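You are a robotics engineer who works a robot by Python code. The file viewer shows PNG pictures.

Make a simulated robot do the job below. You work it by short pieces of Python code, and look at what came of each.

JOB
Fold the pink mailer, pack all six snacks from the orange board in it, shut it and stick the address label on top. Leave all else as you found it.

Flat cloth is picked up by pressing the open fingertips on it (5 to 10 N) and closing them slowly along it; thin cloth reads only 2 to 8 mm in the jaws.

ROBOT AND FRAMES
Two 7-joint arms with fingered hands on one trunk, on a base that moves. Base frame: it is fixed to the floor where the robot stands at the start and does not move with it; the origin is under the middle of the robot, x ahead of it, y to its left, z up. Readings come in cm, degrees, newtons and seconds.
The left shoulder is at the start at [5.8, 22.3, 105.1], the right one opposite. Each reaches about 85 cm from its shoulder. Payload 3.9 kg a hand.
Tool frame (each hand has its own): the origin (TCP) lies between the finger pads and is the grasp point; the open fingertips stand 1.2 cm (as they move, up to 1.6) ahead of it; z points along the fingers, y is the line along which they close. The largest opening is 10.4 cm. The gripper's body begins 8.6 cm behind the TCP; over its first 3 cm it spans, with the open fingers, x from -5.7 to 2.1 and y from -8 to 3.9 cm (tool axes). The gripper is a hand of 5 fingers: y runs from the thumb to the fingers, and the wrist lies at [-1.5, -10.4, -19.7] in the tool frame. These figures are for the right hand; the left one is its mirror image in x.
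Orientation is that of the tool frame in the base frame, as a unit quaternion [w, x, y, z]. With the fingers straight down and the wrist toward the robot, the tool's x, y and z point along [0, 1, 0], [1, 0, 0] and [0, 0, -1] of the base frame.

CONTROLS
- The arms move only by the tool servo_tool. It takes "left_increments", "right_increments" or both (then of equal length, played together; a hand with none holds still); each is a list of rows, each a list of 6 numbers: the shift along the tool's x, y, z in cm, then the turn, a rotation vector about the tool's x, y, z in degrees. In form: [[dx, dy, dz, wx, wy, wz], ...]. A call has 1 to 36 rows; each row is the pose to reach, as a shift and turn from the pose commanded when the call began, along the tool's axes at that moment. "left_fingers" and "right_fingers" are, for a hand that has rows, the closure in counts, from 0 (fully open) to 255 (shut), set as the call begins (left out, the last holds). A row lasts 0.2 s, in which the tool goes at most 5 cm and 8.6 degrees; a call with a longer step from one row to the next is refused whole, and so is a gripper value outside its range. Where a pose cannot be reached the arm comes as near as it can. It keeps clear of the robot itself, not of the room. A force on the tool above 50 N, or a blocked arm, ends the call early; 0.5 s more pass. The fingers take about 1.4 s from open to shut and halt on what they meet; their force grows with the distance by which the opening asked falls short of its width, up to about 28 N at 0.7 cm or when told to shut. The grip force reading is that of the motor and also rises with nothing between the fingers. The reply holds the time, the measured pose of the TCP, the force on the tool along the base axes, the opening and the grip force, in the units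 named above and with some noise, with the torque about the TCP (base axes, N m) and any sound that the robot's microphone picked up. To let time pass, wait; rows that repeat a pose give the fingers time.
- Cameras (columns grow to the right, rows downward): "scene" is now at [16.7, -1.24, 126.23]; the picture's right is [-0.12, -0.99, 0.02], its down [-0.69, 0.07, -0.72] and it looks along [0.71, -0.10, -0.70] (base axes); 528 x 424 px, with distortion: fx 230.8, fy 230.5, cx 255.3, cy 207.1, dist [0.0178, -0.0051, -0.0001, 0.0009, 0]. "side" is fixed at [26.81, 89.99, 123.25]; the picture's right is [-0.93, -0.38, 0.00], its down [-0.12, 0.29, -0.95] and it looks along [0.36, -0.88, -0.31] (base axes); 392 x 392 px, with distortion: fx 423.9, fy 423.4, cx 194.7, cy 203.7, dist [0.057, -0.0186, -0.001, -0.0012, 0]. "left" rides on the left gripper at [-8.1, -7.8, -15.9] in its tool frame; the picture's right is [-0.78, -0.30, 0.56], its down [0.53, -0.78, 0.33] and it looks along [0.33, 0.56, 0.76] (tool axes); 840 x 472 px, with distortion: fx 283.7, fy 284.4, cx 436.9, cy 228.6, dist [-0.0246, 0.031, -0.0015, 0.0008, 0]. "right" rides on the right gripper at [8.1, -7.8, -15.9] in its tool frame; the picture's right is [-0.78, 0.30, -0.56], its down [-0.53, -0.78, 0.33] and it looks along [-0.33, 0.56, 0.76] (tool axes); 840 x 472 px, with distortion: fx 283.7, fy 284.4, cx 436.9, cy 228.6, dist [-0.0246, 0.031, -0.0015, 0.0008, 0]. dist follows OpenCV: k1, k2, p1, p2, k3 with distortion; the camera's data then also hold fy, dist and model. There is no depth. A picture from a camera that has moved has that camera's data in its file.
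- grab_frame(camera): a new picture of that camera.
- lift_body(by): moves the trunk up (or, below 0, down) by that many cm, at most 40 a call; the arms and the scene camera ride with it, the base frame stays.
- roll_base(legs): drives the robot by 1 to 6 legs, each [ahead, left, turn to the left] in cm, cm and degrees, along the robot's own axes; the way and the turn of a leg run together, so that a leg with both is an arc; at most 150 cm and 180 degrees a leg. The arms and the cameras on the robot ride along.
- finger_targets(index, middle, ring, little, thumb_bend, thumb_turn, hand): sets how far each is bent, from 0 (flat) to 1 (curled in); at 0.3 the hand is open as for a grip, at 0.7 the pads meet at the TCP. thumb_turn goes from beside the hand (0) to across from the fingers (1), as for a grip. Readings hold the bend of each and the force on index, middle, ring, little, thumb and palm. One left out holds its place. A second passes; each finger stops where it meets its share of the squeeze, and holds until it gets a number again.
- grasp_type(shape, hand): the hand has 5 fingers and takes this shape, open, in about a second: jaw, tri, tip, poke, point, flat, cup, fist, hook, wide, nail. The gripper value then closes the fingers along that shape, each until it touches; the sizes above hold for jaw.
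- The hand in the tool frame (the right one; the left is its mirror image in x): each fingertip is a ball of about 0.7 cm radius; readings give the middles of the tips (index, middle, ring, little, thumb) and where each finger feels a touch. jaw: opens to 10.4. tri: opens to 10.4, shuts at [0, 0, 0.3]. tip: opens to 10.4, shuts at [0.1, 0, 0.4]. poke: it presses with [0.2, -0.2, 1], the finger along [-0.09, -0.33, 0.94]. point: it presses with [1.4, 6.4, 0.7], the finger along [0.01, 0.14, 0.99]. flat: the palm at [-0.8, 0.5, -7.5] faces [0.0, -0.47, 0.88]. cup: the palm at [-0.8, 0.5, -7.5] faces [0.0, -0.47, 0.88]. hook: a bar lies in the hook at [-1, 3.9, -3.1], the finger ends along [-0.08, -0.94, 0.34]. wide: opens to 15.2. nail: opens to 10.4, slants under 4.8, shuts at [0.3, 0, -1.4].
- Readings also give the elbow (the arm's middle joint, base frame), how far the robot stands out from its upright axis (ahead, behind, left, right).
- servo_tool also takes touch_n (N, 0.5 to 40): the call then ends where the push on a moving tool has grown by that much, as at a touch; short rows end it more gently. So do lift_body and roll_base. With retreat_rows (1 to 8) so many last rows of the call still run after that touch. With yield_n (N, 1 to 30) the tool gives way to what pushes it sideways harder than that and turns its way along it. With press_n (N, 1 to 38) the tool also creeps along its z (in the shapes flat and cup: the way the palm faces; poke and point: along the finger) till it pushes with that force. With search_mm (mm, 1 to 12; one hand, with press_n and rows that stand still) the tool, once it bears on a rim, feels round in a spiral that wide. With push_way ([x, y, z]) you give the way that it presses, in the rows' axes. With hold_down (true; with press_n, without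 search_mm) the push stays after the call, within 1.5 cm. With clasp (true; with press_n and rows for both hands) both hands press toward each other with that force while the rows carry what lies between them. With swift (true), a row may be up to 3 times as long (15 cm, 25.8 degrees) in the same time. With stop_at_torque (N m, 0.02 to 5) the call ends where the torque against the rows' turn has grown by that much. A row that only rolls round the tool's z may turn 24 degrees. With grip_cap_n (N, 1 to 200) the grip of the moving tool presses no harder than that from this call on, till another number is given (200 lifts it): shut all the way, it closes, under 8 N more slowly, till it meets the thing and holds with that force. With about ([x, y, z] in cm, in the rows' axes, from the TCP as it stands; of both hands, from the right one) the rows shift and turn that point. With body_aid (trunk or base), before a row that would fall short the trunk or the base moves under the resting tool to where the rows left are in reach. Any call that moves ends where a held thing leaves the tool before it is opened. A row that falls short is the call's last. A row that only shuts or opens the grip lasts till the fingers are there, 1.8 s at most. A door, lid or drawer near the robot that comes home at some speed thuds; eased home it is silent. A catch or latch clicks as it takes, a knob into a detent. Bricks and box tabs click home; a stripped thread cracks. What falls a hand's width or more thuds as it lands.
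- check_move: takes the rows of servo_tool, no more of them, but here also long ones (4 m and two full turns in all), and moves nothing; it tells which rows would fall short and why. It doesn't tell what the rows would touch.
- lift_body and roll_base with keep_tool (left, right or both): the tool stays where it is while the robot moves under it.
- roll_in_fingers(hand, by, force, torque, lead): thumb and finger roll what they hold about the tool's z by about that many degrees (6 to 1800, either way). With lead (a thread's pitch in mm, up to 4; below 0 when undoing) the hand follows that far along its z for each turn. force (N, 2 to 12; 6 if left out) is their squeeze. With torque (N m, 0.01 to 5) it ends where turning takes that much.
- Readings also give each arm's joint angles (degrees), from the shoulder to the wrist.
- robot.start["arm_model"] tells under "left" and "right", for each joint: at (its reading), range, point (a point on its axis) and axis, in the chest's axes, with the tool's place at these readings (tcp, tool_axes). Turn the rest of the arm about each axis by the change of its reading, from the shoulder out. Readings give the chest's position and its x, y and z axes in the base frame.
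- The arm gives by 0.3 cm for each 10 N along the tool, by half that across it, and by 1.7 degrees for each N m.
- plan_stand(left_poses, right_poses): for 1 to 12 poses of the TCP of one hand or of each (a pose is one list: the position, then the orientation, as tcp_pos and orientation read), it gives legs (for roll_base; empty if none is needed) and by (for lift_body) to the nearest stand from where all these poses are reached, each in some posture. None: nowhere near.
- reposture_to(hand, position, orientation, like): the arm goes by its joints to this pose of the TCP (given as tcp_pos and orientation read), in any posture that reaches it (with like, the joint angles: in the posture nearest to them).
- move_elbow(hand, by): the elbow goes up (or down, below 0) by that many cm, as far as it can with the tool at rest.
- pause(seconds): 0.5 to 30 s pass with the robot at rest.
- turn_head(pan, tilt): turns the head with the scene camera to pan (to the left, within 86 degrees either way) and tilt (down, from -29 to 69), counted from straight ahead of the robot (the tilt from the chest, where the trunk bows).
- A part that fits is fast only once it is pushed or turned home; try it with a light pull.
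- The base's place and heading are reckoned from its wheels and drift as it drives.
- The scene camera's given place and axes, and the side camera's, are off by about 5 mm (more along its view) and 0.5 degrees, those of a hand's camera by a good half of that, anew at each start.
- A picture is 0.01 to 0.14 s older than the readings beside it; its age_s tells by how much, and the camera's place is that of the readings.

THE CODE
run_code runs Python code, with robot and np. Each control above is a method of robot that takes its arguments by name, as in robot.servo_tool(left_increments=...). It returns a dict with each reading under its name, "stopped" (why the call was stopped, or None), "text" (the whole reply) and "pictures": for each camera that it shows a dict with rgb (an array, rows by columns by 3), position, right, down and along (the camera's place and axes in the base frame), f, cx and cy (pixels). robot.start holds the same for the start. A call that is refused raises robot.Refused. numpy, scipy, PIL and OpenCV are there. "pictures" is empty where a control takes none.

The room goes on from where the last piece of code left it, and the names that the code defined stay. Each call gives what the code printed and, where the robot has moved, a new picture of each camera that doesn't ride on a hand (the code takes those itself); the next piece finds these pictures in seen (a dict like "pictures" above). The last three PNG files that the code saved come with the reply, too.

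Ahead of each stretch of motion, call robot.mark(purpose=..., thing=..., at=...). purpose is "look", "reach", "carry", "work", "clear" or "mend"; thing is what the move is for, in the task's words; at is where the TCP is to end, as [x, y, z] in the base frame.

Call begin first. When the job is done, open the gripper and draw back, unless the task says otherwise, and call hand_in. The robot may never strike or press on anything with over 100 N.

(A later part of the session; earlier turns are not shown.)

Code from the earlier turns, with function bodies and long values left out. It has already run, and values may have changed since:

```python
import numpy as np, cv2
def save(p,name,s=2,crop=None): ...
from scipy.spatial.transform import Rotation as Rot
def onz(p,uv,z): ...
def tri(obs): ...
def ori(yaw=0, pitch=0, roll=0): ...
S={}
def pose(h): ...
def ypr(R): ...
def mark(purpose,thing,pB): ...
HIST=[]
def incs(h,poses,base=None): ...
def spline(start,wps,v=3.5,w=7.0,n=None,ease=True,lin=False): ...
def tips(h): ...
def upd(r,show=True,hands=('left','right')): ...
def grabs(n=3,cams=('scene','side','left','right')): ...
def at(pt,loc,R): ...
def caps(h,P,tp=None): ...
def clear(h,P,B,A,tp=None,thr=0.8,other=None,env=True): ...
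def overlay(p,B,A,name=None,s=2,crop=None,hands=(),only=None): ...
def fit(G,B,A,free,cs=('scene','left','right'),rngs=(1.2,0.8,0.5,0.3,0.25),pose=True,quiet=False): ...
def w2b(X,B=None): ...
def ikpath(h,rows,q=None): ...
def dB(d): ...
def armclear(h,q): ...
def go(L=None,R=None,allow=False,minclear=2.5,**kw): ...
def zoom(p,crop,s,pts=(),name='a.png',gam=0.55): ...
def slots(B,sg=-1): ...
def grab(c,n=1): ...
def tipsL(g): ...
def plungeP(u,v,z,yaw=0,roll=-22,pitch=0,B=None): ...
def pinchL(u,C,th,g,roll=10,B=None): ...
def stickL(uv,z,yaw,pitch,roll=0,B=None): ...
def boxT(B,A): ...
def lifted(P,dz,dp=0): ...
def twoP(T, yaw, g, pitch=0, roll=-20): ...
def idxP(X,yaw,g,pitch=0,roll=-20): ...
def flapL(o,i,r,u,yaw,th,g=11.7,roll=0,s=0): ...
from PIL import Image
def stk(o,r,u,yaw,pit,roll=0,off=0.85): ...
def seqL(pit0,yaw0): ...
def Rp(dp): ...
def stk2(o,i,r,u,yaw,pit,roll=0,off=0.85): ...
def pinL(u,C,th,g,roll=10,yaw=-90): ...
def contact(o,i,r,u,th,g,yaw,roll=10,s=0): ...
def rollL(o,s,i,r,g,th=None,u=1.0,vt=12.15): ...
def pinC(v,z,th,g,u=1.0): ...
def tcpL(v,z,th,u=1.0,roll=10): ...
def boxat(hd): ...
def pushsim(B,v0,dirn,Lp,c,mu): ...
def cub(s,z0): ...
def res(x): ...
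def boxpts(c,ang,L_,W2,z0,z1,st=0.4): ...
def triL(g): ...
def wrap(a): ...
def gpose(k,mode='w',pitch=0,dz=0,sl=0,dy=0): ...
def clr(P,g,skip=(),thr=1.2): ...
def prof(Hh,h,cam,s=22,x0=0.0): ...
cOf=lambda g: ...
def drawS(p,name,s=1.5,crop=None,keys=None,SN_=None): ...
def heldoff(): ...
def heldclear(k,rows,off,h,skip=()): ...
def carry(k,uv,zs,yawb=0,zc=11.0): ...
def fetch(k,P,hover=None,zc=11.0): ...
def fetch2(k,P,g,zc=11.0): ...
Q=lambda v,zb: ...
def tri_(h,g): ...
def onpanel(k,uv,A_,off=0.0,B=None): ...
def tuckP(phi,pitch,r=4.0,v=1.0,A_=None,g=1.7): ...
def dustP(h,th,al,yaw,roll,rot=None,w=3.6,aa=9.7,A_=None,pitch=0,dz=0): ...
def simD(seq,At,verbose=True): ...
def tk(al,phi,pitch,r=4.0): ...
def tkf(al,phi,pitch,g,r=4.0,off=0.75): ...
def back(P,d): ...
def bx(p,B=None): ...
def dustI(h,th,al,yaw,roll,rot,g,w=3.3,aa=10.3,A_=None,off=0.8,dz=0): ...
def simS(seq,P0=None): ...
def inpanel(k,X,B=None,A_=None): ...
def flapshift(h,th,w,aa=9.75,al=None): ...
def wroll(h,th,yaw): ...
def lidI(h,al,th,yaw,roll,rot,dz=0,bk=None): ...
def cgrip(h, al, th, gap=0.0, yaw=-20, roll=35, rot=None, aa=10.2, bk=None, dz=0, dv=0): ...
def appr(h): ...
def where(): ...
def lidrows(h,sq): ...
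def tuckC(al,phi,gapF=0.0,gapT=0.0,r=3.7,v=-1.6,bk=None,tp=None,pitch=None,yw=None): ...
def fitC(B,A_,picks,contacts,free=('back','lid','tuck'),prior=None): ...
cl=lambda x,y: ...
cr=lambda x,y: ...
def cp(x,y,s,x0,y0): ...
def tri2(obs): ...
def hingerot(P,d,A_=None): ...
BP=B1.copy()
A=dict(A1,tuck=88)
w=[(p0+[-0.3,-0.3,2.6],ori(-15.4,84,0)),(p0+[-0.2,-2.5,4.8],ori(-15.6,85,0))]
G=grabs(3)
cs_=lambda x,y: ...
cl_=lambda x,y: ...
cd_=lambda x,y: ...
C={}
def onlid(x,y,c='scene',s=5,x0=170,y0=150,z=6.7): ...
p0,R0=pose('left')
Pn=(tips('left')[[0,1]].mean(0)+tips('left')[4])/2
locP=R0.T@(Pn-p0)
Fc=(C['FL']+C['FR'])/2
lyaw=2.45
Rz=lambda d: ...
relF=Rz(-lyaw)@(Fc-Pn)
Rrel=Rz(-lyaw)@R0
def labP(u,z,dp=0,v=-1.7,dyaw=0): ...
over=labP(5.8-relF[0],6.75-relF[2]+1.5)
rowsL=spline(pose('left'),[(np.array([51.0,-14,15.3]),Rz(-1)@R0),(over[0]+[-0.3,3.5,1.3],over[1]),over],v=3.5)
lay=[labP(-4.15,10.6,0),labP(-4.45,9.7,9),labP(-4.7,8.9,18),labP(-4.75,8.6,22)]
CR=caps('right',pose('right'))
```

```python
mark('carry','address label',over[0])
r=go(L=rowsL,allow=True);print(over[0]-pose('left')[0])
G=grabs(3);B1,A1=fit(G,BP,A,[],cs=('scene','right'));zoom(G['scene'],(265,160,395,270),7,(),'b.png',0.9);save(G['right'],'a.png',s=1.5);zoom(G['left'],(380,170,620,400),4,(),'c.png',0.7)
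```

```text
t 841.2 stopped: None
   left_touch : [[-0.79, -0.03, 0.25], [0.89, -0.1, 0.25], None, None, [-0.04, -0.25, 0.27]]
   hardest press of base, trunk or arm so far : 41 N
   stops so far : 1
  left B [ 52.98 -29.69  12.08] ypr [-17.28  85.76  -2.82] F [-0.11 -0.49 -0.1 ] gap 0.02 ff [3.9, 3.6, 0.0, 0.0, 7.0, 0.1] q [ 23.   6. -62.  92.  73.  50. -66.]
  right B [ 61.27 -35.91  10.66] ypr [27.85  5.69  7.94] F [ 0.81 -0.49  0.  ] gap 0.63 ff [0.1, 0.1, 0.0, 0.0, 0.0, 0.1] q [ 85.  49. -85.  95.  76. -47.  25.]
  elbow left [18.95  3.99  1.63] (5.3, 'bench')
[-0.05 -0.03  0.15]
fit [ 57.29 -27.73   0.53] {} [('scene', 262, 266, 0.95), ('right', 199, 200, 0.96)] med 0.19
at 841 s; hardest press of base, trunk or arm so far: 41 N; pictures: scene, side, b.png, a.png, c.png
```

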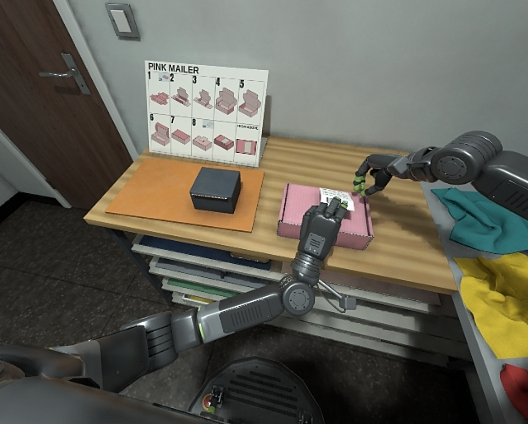

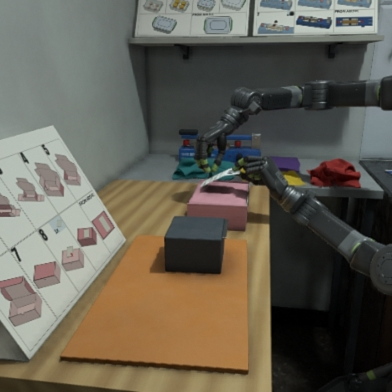

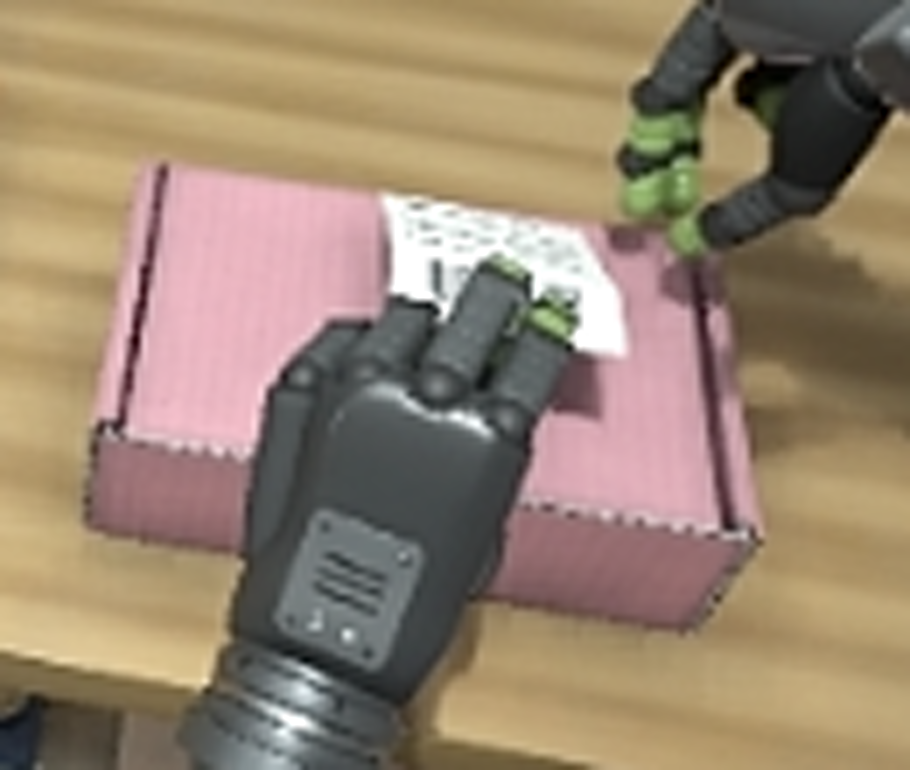

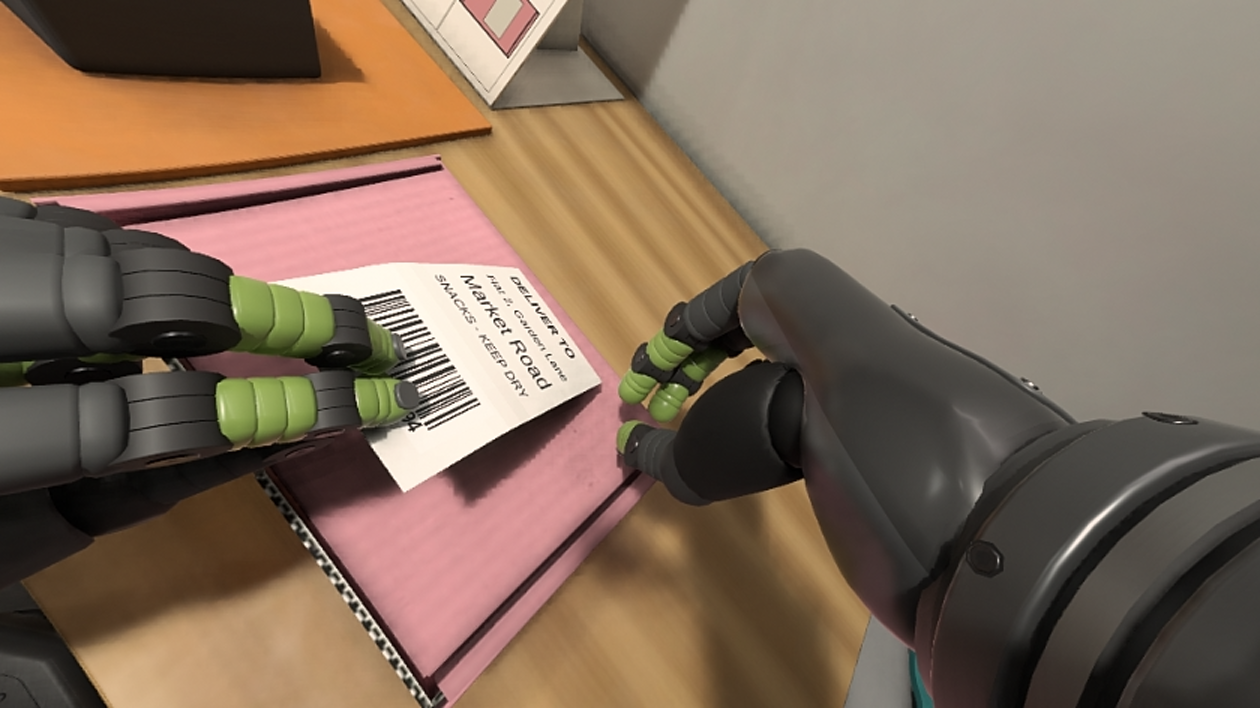

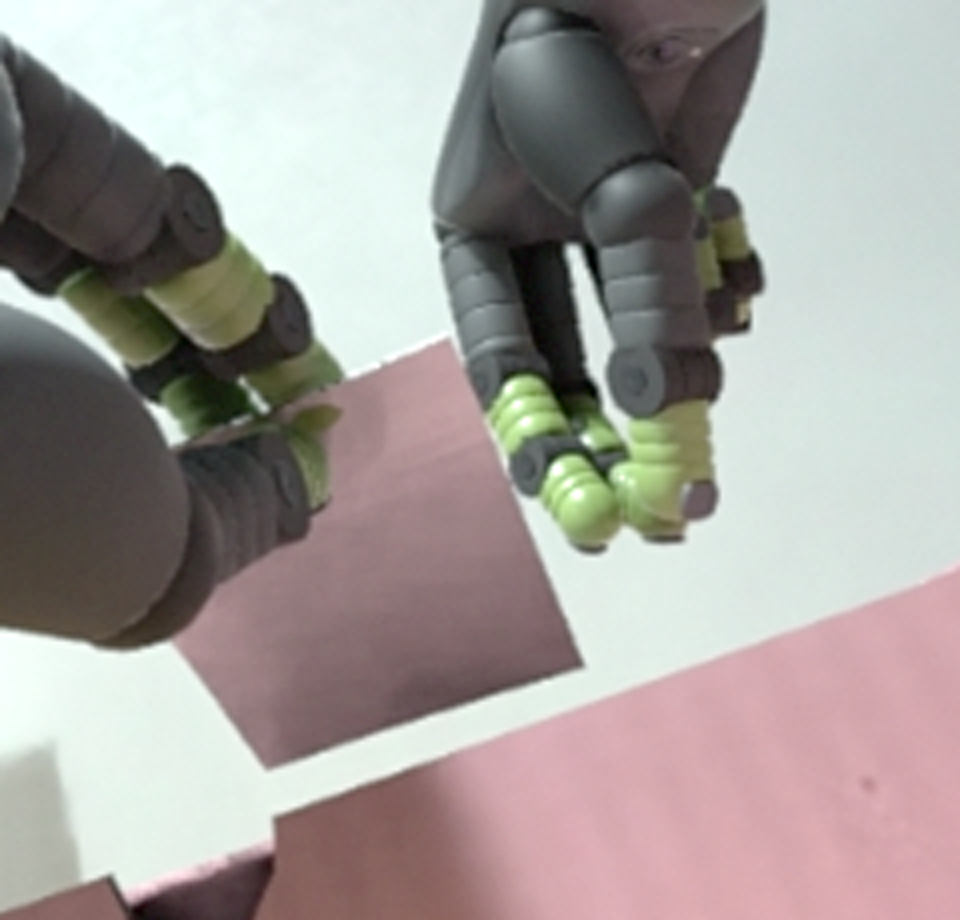

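```python
cs_=lambda x,y:(G['scene'],cp(x,y,7,265,160));cl_=lambda x,y:(G['left'],cp(x,y,4,380,170));cr_=lambda x,y:(G['right'],cp(x,y,1.5,0,0))
for nm,o in (('FL',[cs_(382,194),cl_(268,770),cr_(520,267)]),('FR',[cs_(577,228),cl_(583,665),cr_(602,384)]),('NR',[cs_(628,357),cl_(449,337),cr_(404,492)])):
    X,e=tri(o);X2,e2=tri([o[0],o[2]]);print(nm,w2b(X),e,w2b(X2),e2)
for nm,x,z in (('lid back left',(444,168),6.78),('lid back mid',(595,345),6.78),('lid front left',(82,232),6.5),('lid front right',(428,680),6.5)): print(nm,w2b(onz(*cr_(*x),z)[0]))
print(w2b(tips('left'))[[0,1,4]],w2b(tips('right'))[[0,1,4]],S['right_fingertips'])
```

```text
FL [5.48 1.84 7.89] [0.7, 1.4, 1.1] [5.23 1.73 8.23] [0.1, 0.4]
FR [ 5.13 -5.71  7.67] [0.8, 1.5, 1.8] [ 4.72 -5.73  8.19] [0.4, 1.3]
NR [-5.24 -5.43 12.16] [1.1, 2.5, 2.6] [-5.38 -5.47 12.49] [0.5, 2.5]
lid back left [ 6.55 10.16  6.78]
lid back mid [ 6.83 -3.63  6.78]
lid front left [-7.09  9.91  6.5 ]
lid front right [ -7.15 -10.22   6.5 ]
[[-4.17 -2.74 12.43]
 [-3.66 -1.12 12.39]
 [-4.18 -1.98 11.42]] [[ 4.41 -6.99 10.44]
 [ 5.19 -8.41 10.24]
 [ 2.88 -8.63 10.27]] [[0.8, 0.98, 0.43], [-0.84, 1.03, 0.41], [-2.47, -0.7, -5.51], [-3.66, -0.81, -6.16], [0.02, -1.13, 0.29]]
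at 841 s; hardest press of base, trunk or arm so far: 41 N; pictures: none, as the robot has not moved
```

```python
BP=B1.copy()
lay=[labP(u,z,dp,dyaw=dy) for u,z,dp,dy in [(-3.75,11.6,0,1.5),(-3.7,10.85,0.5,2),(-3.95,10.1,5,2),(-4.25,9.4,12,2),(-4.48,8.85,18,2),(-4.55,8.6,22,2)]]
TR=np.array(S['right_fingertips']);locR=TR[[0,1,4]].mean(0);RP=ori(26,2,1)
hovR=at(bx([3.2,-1.9,9.0]),locR,RP)
rowsR=[pose('right')]*2+spline(pose('right'),[(hovR[0]+[0,-1.8,0.9],ori(27,3,3)),hovR],n=5)
for PL,PR in zip(lay+[lay[-1]],rowsR): print(w2b(PR[0]).round(1),{k_:v_ for k_,v_ in clear('left',PL,BP,A,thr=1.0,other=caps('right',PR)).items() if 'label' not in k_})
mark('carry','address label',lay[-1][0])
r=go(L=lay,R=rowsR,allow=True);print(lay[-1][0]-pose('left')[0],r.get('heard'))
G=grabs(3);zoom(G['scene'],(265,160,395,270),7,(),'b.png',0.9);save(G['right'],'a.png',s=1.5);zoom(G['side'],(175,150,275,235),9,(),'c.png',0.8)
```

```text
[ 3.9 -8.2 10.7] {}
[ 3.9 -8.2 10.7] {'front:thumb1': 0.54, 'lid:thumb1': 0.77, 'tuck:thumb1': 0.84}
[ 3.6 -7.4 10.6] {'front:thumb1': 0.4, 'lid:thumb1': 0.63, 'tuck:thumb1': 0.66, 'front:thumb2': 0.85}
[ 3.2 -5.9 10.5] {'front:thumb1': 0.67, 'front:thumb2': 0.75, 'lid:thumb1': 0.89, 'tuck:thumb1': 0.89, 'lid:thumb2': 0.96}
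[ 2.9 -4.3 10.3] {'front:thumb2': 0.58, 'lid:thumb2': 0.79, 'tuck:thumb2': 0.9, 'front:thumb1': 0.93}
[ 2.9 -2.7  9.8] {'front:thumb2': 0.53, 'lid:thumb2': 0.74, 'tuck:thumb2': 0.86}
[ 2.9 -2.   9.4] {'front:thumb2': 0.53, 'lid:thumb2': 0.74, 'tuck:thumb2': 0.86}
t 843.7 stopped: None
   left_touch : [[-0.78, -0.23, 0.33], [0.87, -0.24, 0.23], None, None, [0.04, -0.19, 0.3]]
   hardest press of base, trunk or arm so far : 41 N
   stops so far : 1
  left B [ 52.48 -29.75   8.8 ] ypr [-13.28  64.85  -9.18] F [-0.31  1.4   0.  ] gap 0.02 ff [4.1, 3.0, 0.0, 0.1, 7.2, 0.0] q [ 13.  -1. -53. 101. 101.  42. -95.]
  right B [ 60.11 -29.92   9.36] ypr [26.08  1.96  0.95] F [ 0.86 -0.29 -0.1 ] gap 0.63 ff [0.1, 0.0, 0.0, 0.1, 0.0, 0.1] q [ 88.  39. -89.  98.  62. -56.  41.]
  elbow left [13.85  0.73  0.09] (9.7, 'bench')
  elbow right [ 33.1  -61.16  29.78] (19.3, 'shelf')
[0.07 0.06 0.06] None
at 844 s; hardest press of base, trunk or arm so far: 41 N; pictures: scene, side, b.png, a.png, c.png
```

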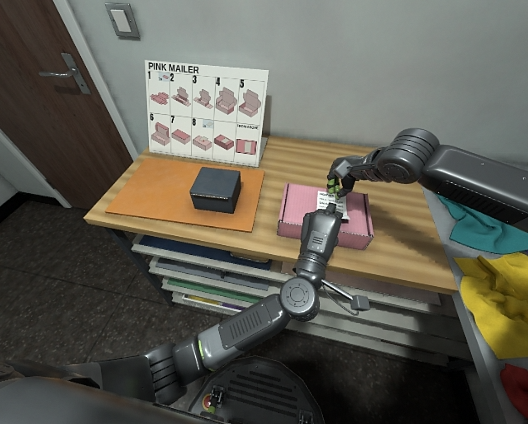

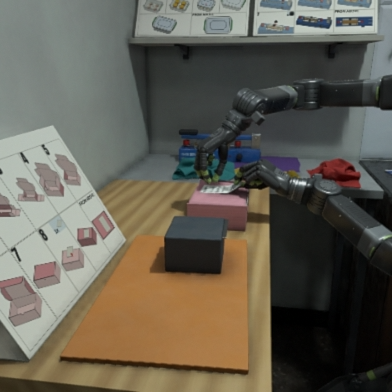

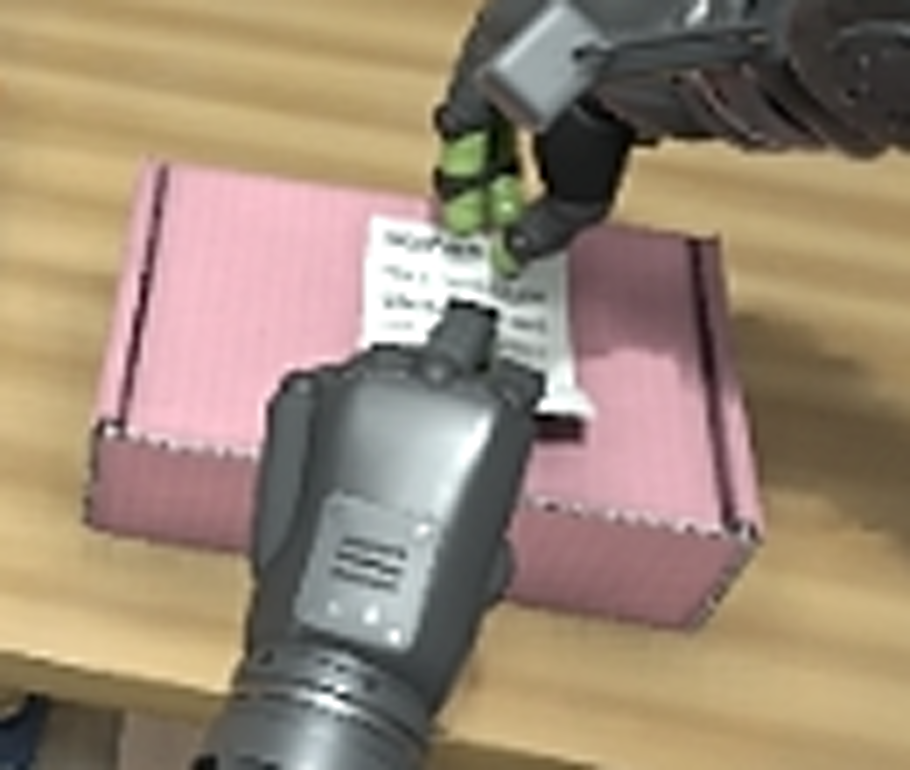

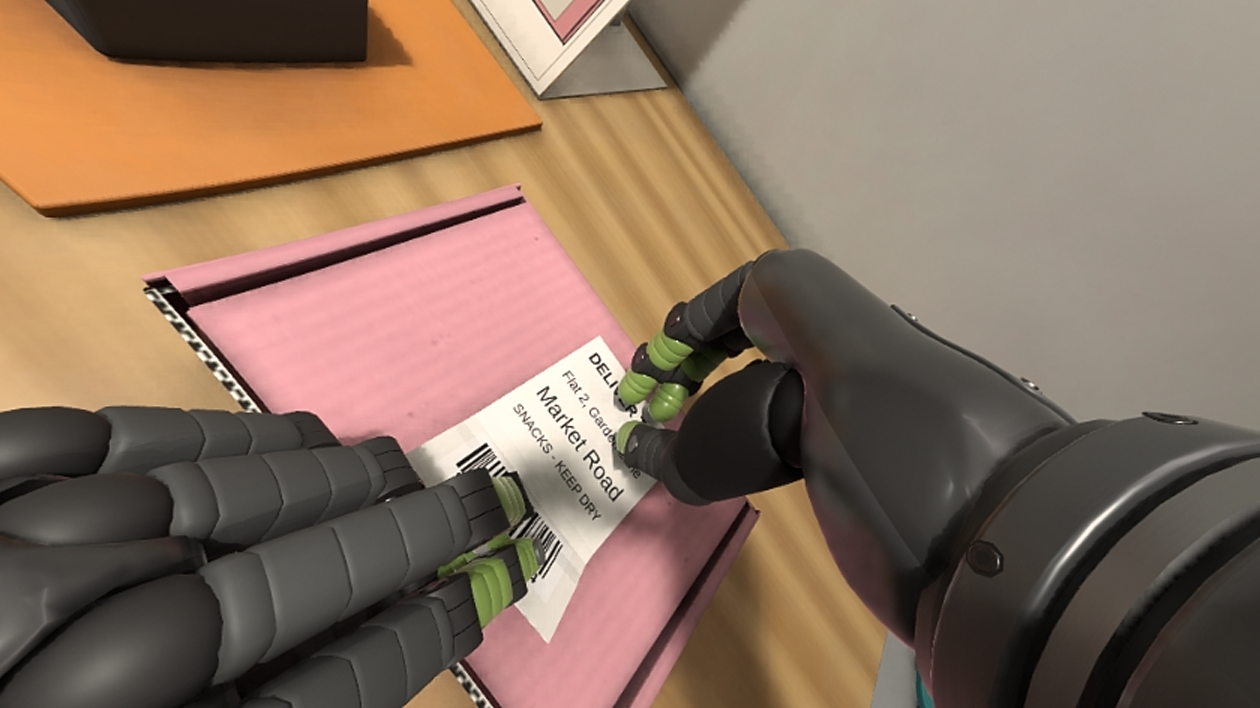

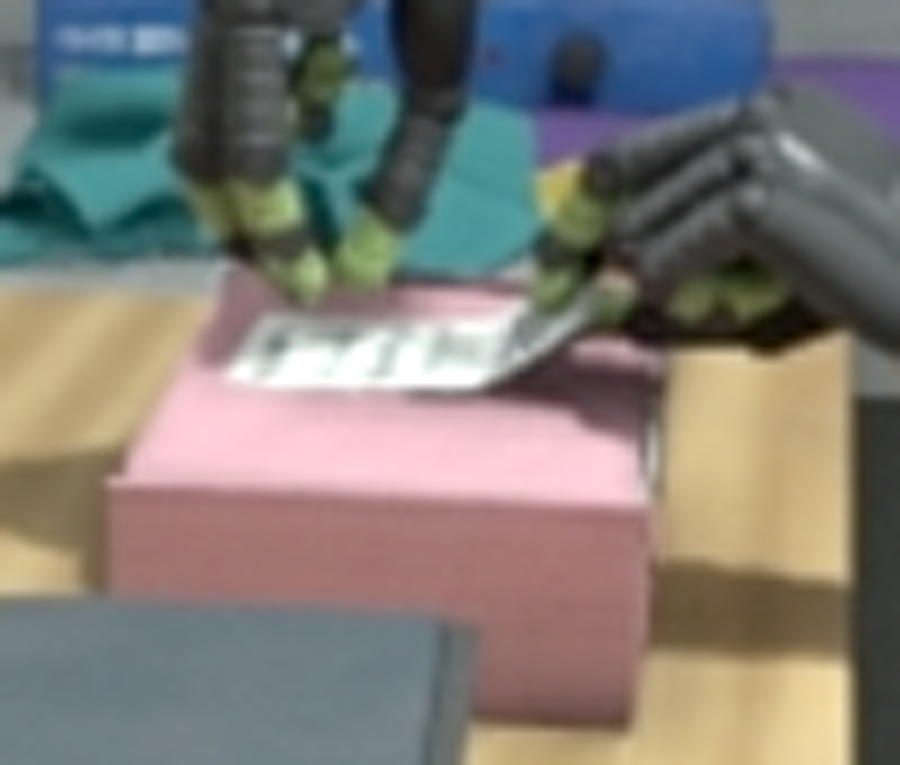

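```python
cs_=lambda x,y:(G['scene'],cp(x,y,7,265,160));cr_=lambda x,y:(G['right'],cp(x,y,1.5,0,0))
print('FL',w2b(onz(*cr_(598,336),6.75)[0]),w2b(onz(*cs_(371,215),6.75)[0]),'kinkL',w2b(onz(*cr_(465,420),6.65)[0]),'kinkR',w2b(onz(*cr_(585,565),6.65)[0]),'lid back',w2b(onz(*cr_(528,199),6.78)[0]),w2b(onz(*cr_(612,322),6.78)[0]))
p0,R0=pose('right');print(w2b(tips('right'))[[0,1,4]])
rowsR=[(p0+[0,0,-d],R0) for d in (0.5,1.0,1.35,1.65,1.9,2.15,2.4)]
mark('work','address label',rowsR[-3][0])
r=go(R=rowsR,touch_n=6,allow=True);print(w2b(tips('right'))[[0,1,4]],r.get('heard'))
G=grabs(2);save(G['right'],'a.png',s=1.5)
```

```text
FL [5.19 2.19 6.75] [5.41 1.87 6.75] kinkL [-2.59  2.35  6.65] kinkR [-2.28 -5.44  6.65] lid back [ 6.8  10.45  6.78] [6.48 2.4  6.78]
[[ 3.35 -1.06  8.98]
 [ 4.1  -2.52  8.97]
 [ 1.78 -2.68  9.03]]
t 845.6 stopped: stopped in row 7 (right hand): the force on the tool changed by as much as was asked; the commanded pose now lies on the row's line, as far along as the tool got
   left_touch : [[-0.82, -0.2, 0.38], [0.84, -0.06, 0.42], None, None, [-0.1, -0.22, 0.28]]
   right_touch : [None, None, None, None, [0.34, -1.41, 1.26]]
   hardest press of base, trunk or arm so far : 41 N
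   stops so far : 1
  left B [ 52.46 -29.75   8.81] ypr [-13.28  64.85  -9.18] F [-0.14 -0.17 -1.  ] gap 0.02 ff [4.4, 3.1, 0.0, 0.0, 7.2, 0.0] q [ 13.  -1. -53. 101. 101.  42. -95.]
  right B [ 60.17 -29.82   7.74] ypr [26.08  1.96  0.95] F [-0.26 -0.25  2.2 ] gap 0.49 ff [0.1, 0.0, 0.0, 0.0, 2.4, 0.1] q [ 86.  39. -89.  97.  61. -55.  41.]
  elbow right [ 33.48 -60.88  28.98] (19.4, 'grey')
[[ 3.41 -0.96  7.36]
 [ 4.16 -2.42  7.35]
 [ 1.84 -2.58  7.41]] None
at 846 s; hardest press of base, trunk or arm so far: 41 N; pictures: scene, side, a.png
```

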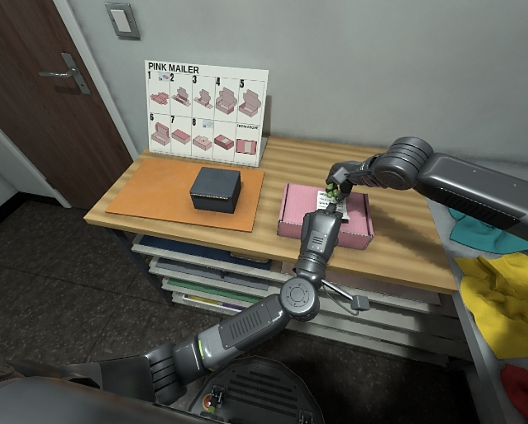

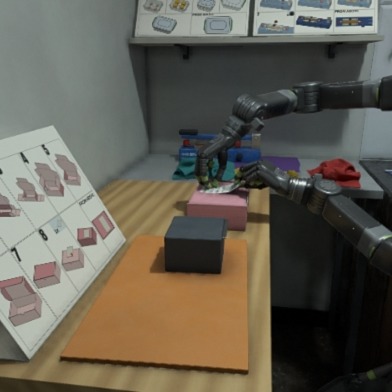

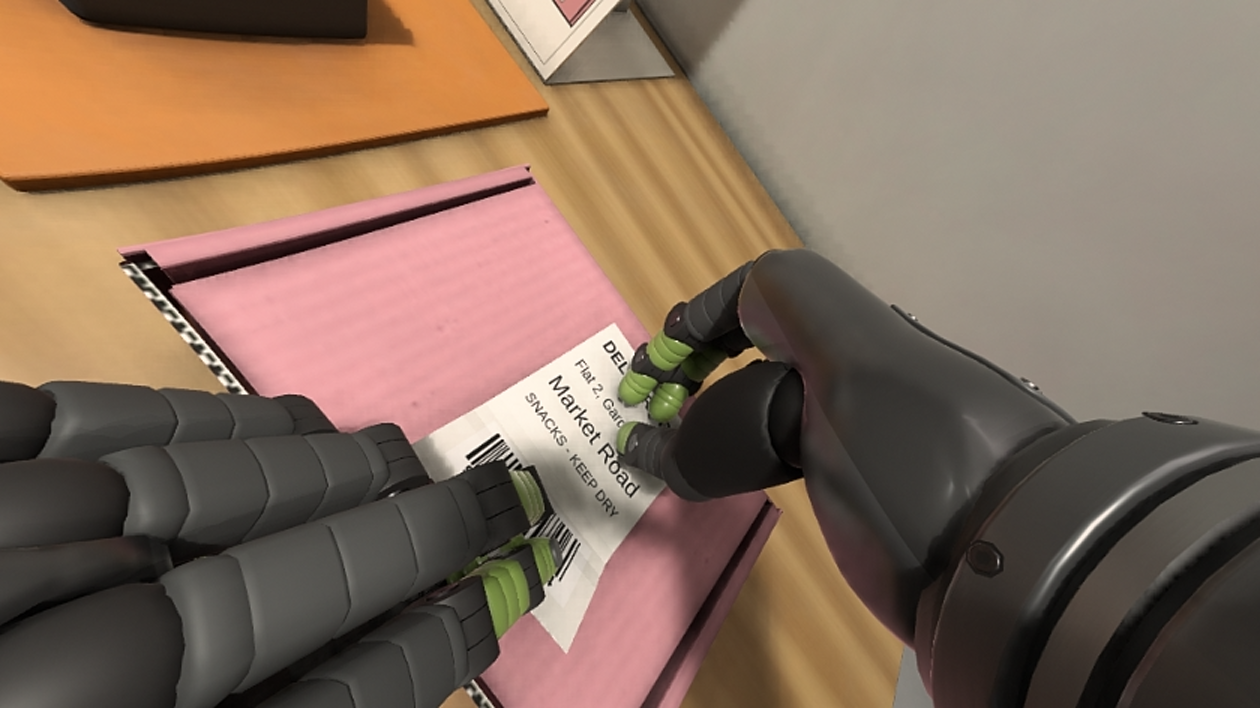

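```python
p0,R0=pose('left');restL=(np.array([41.5,-18.0,12.5]),ori(-20,64,0))
rowsL=[(p0,R0)]+spline((p0,R0),[(p0+dB([-2.6,0.3,0.6]),R0),(p0+dB([-6.5,2.5,2.0]),ori(-15,64.5,-6)),restL],v=3.0)
for P,(q,ep,er,pts) in zip(rowsL,ikpath('left',rowsL)):
    print(P[0].round(1),np.round(q),armclear('left',q),{k_:v_ for k_,v_ in clear('left',P,BP,A,tp=triL(2.7),thr=1.0).items() if 'label' not in k_})
print(incs('left',rowsL)[0])
mark('clear','address label',restL[0])
r=go(L=rowsL,lf=cOf(2.7),allow=True);print(r.get('heard'))
G=grabs(3);save(G['right'],'a.png',s=1.5);zoom(G['scene'],(265,160,395,270),7,(),'b.png',0.9);zoom(G['side'],(175,150,275,235),9,(),'c.png',0.8)
```

```text
[ 52.5 -29.7   8.8] [ 14.  -0. -53. 101. 101.  42. -94.] (9.4, 'bench') {'front:thumb2': -0.03, 'lid:thumb2': 0.09, 'tuck:thumb2': 0.27}
[ 51.2 -29.7   9.1] [ 12.   0. -54. 103. 101.  43. -96.] (10.7, 'bench') {'front:thumb2': 0.2, 'lid:thumb2': 0.38, 'tuck:thumb2': 0.53}
[ 48.8 -29.2   9.8] [ 10.   2. -55. 108. 102.  44. -99.] (13.1, 'bench') {}
[ 46.6 -27.9  10.5] [   7.    5.  -56.  114.  104.   45. -104.] (15.3, 'bench') {}
[ 44.9 -26.1  11.2] [   6.    9.  -56.  120.  107.   44. -108.] (17.1, 'bench') {}
[ 43.5 -24.1  11.7] [   4.   14.  -56.  126.  109.   44. -111.] (18.4, 'bench') {}
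[ 42.4 -21.7  12.1] [   3.   19.  -55.  130.  112.   43. -112.] (19.5, 'bench') {}
[ 41.7 -19.3  12.4] [   2.   25.  -54.  134.  114.   42. -111.] (20.1, 'bench') {}
[ 41.5 -18.   12.5] [   2.   28.  -53.  136.  115.   42. -110.] (20.3, 'bench') {}
[0.0, 0.0, 0.0, 0.0, 0.0, 0.0]
t 849.4 stopped: None
   left_touch : [None, None, None, None, [-0.1, -0.87, 0.1]]
   right_touch : [None, None, None, None, [0.28, -1.45, 1.22]]
   hardest press of base, trunk or arm so far : 41 N
   stops so far : 1
  left B [ 41.53 -17.88  12.4 ] ypr [-19.75  64.02  -0.21] F [-0.19  0.55 -0.1 ] gap 1.61 ff [0.0, 0.0, 0.0, 0.0, 0.3, 0.0] q [   1.   27.  -52.  136.  115.   41. -111.]
  right B [ 60.01 -29.76   7.86] ypr [26.13  1.96  0.94] F [-0.57 -1.2   2.8 ] gap 0.51 ff [0.0, 0.0, 0.0, 0.0, 2.0, 0.0] q [ 86.  39. -89.  97.  61. -55.  41.]
  elbow left [ 6.6  15.83  2.53] (20.4, 'bench')
None
at 849 s; hardest press of base, trunk or arm so far: 41 N; pictures: scene, side, a.png, b.png, c.png
```

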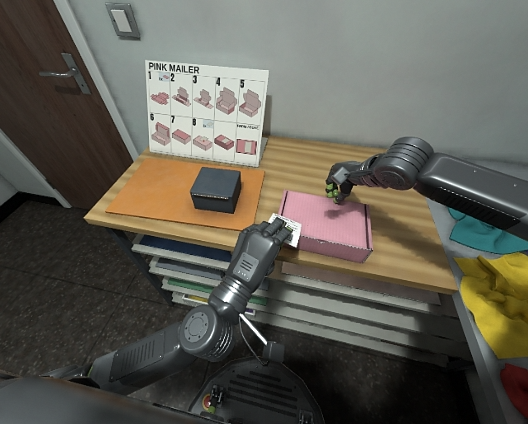

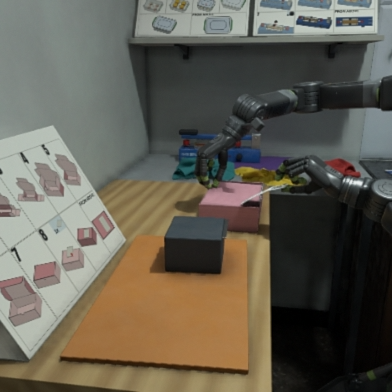

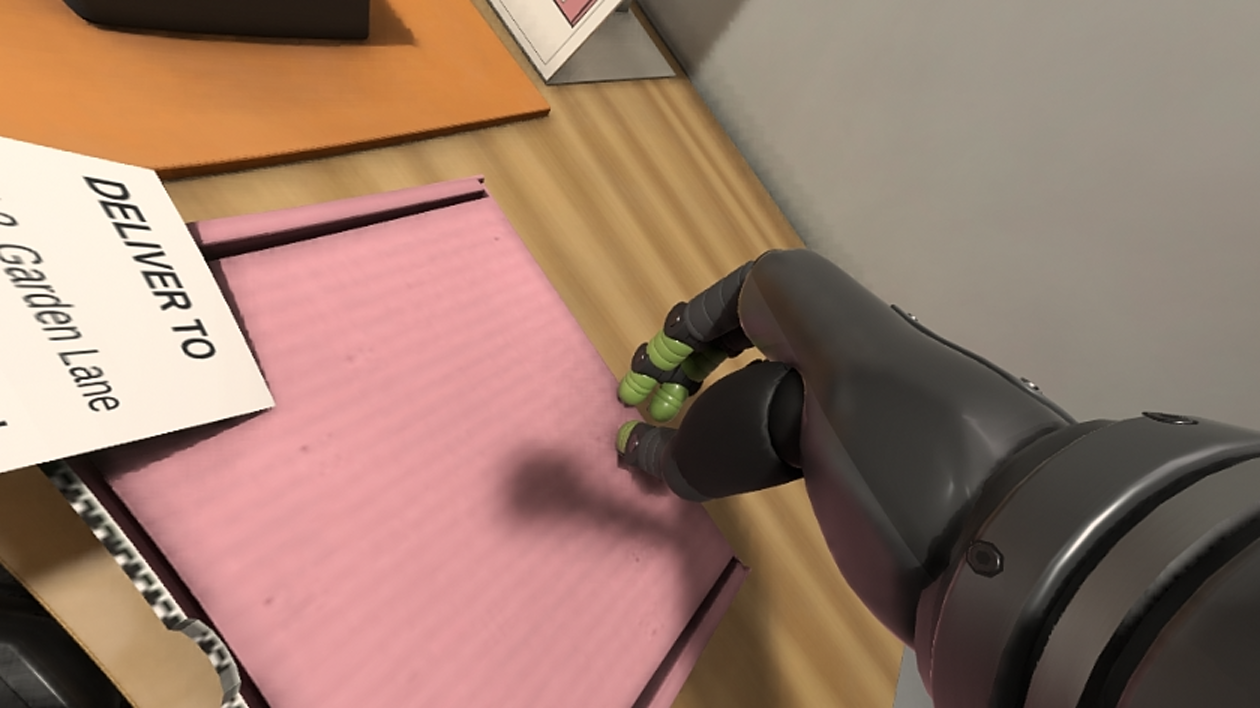

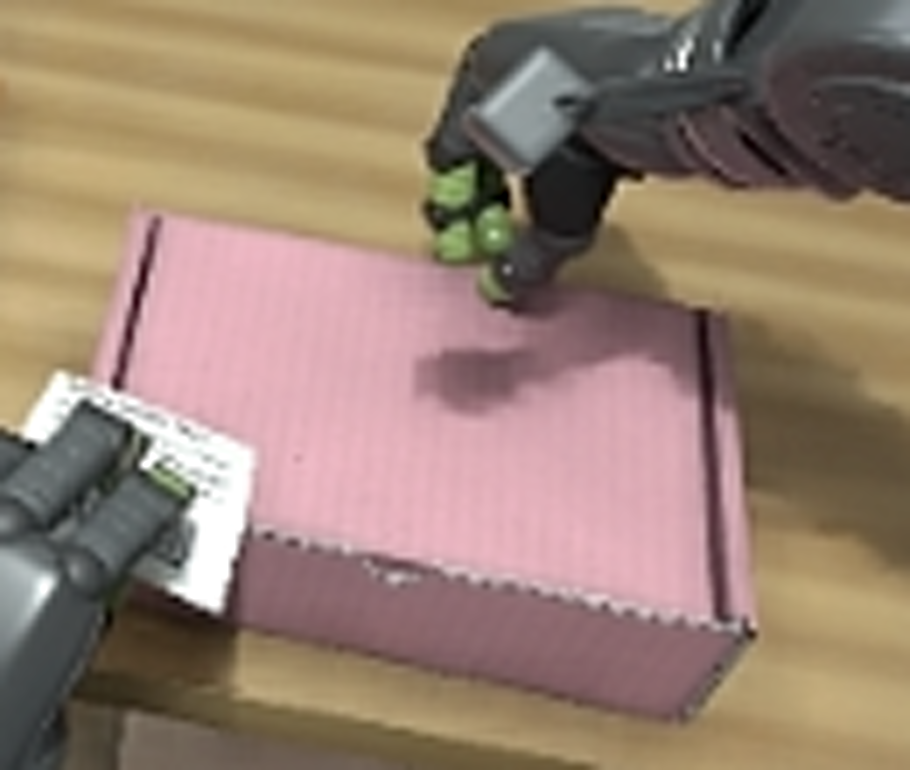

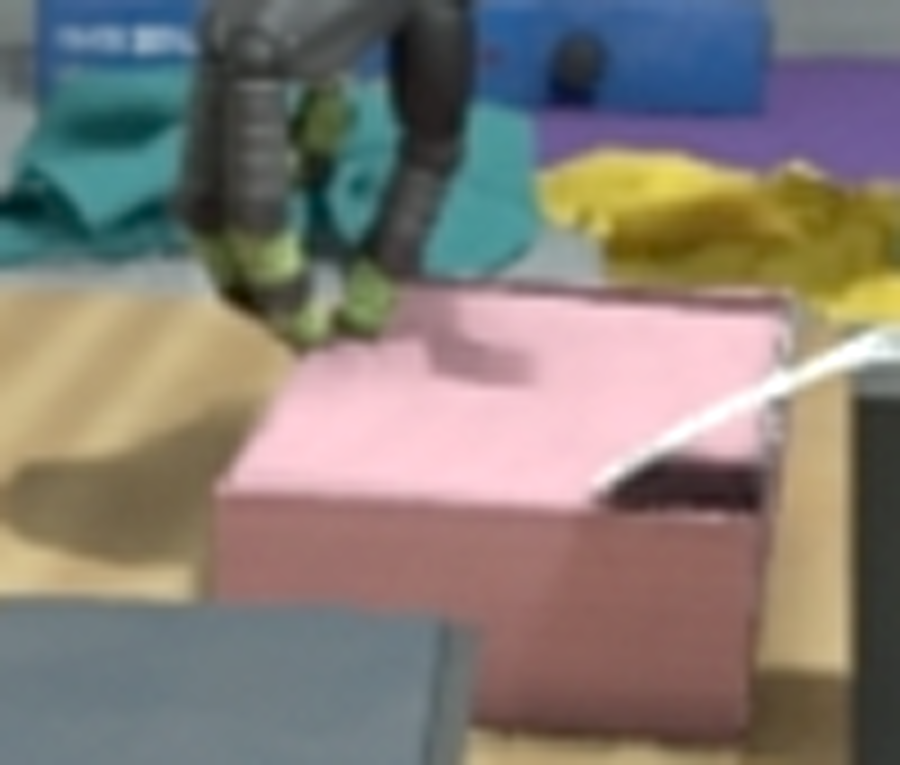

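```python
B1,A1=fit(G,[53.8,-27.5,-2],A,['back','lid'],cs=('scene','right'))
print(S['left_fingertips'],S['left_finger forces'],tips('left')[[0,1,4]])
im=np.hstack([zoom(HIST[-3]['left'],(380,170,620,400),3,(),'c.png',0.7),zoom(G['left'],(380,170,620,400),3,(),'c.png',0.7)]);Image.fromarray(im).save('c.png')
zoom(G['side'],(225,150,325,225),10,(),'a.png',0.8);zoom(G['scene'],(235,185,335,275),9,(),'b.png',0.9)
```

```text
fit [ 53.72 -27.49  -2.01] {'back': 94.2, 'lid': 85.5} [('scene', 258, 259, 0.97), ('right', 126, 139, 0.9)] med 0.2
[[-0.86, 1.31, 0.39], [0.94, 1.24, 0.4], [2.55, -0.8, -5.5], [3.62, -0.83, -6.21], [0.0, -1.72, 0.21]] [0.0, 0.0, 0.0, 0.0, 0.3, 0.0] [[ 42.11 -19.    13.41]
 [ 42.7  -17.3   13.34]
 [ 41.   -17.7   10.76]]
at 849 s; hardest press of base, trunk or arm so far: 41 N; pictures: c.png, a.png, b.png
```

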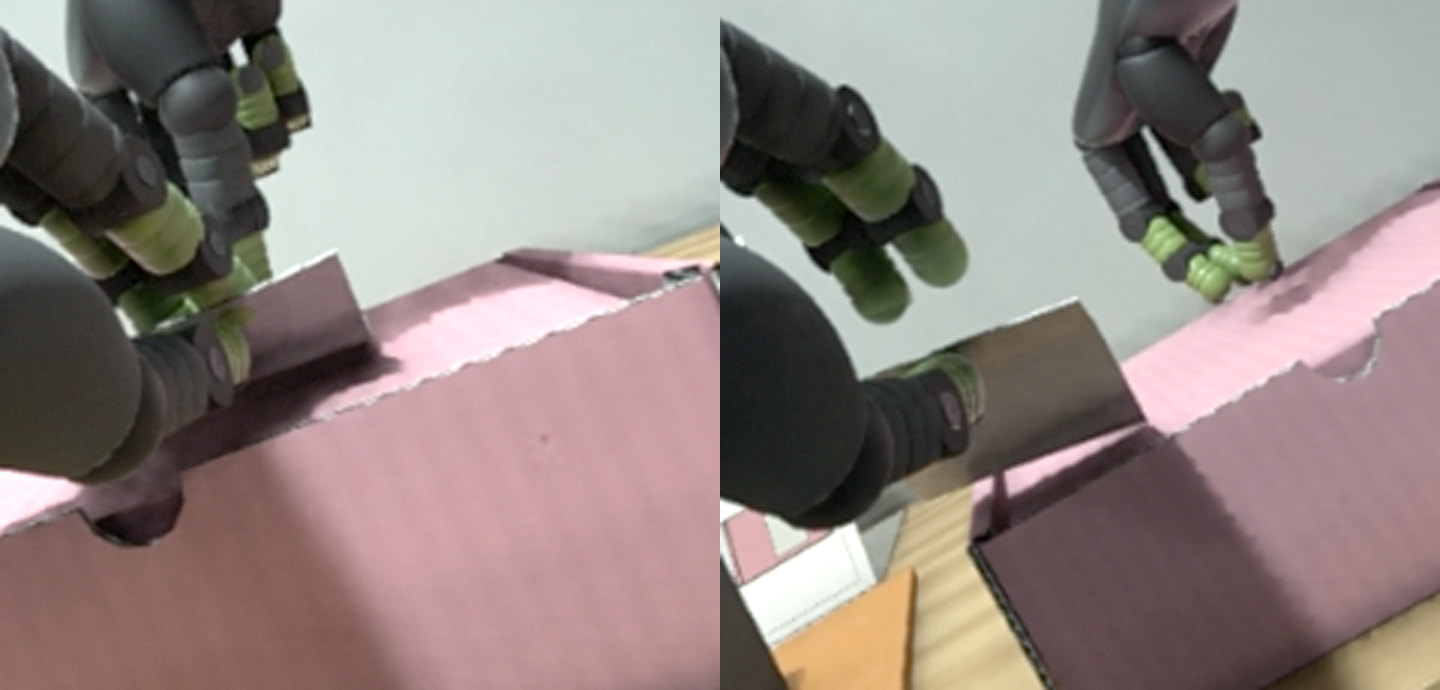

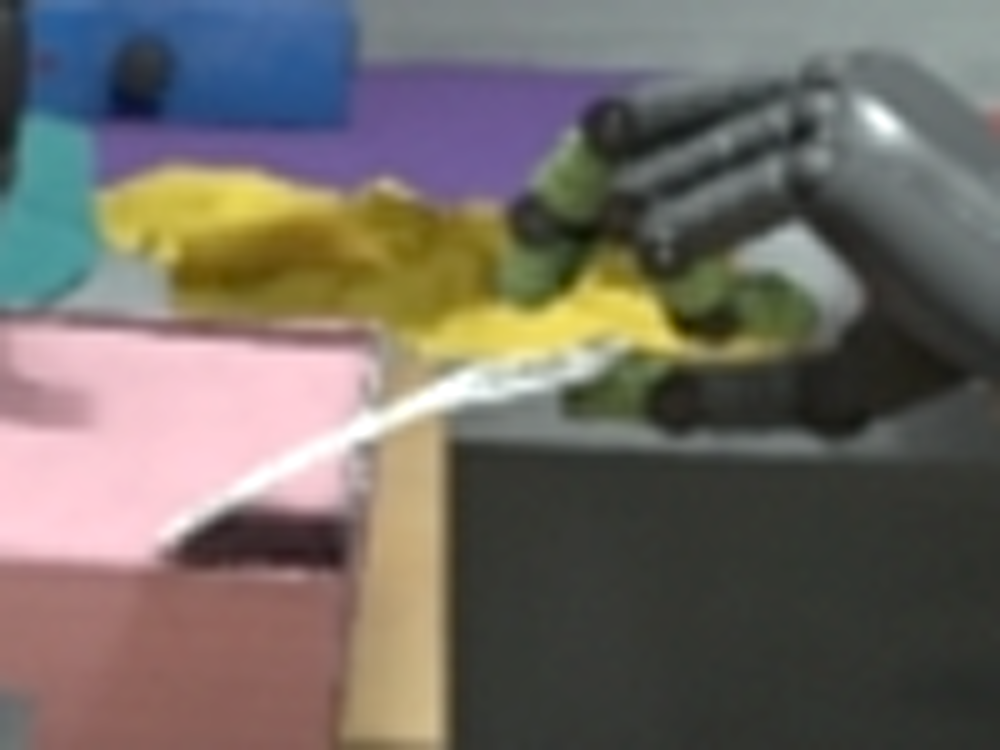

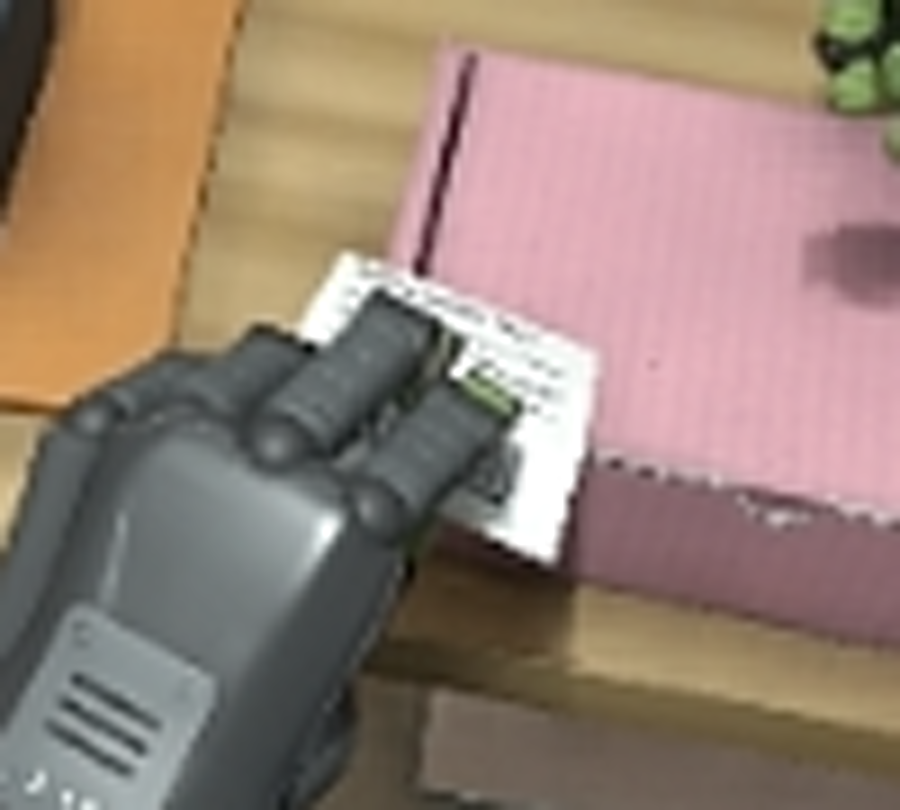

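```python
BP=B1.copy();A=dict(A1)
mark('mend','address label',pose('left')[0])
r=robot.servo_tool(left_increments=[[0]*6],left_fingers=255,grip_cap_n=4);upd(r)
print(S['left_fingertips'],tips('left')[[0,1,4]])
G=grabs(3)
zoom(G['left'],(380,170,620,400),4,(),'c.png',0.7);zoom(G['side'],(225,150,325,225),10,(),'a.png',0.8);zoom(G['scene'],(235,185,335,275),9,(),'b.png',0.9)
```

```text
t 851.1 stopped: None
   left_mean force : [-0.24, 0.11, -0.09]
   left_touch : [[-0.92, -0.3, 0.25], [0.72, -0.4, 0.28], None, None, [-0.02, -0.42, 0.33]]
   right_mean force : [0.59, -0.25, 1.66]
   right_touch : [None, None, None, None, [0.23, -1.32, 1.15]]
   hardest press of base, trunk or arm so far : 41 N
   stops so far : 1
  left B [ 41.54 -17.88  12.42] ypr [-19.75  64.02  -0.21] F [ 0.55  1.11 -0.3 ] gap 0.19 ff [0.5, 0.5, 0.0, 0.0, 1.3, 0.0] q [   1.   27.  -52.  136.  115.   41. -111.]
  right B [ 60.01 -29.73   7.82] ypr [26.13  2.01  1.1 ] F [0.92 0.   1.7 ] gap 0.75 ff [0.0, 0.0, 0.1, 0.1, 2.4, 0.1] q [ 86.  39. -89.  97.  61. -55.  41.]
[[-0.93, 0.37, 0.48], [0.9, 0.33, 0.37], [2.46, -0.64, -6.21], [3.57, -0.77, -6.68], [-0.12, -1.08, 0.17]] [[ 41.79 -18.95  12.55]
 [ 42.3  -17.19  12.55]
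 [ 41.2  -17.88  11.38]]
at 851 s; hardest press of base, trunk or arm so far: 41 N; pictures: scene, side, c.png, a.png, b.png
```

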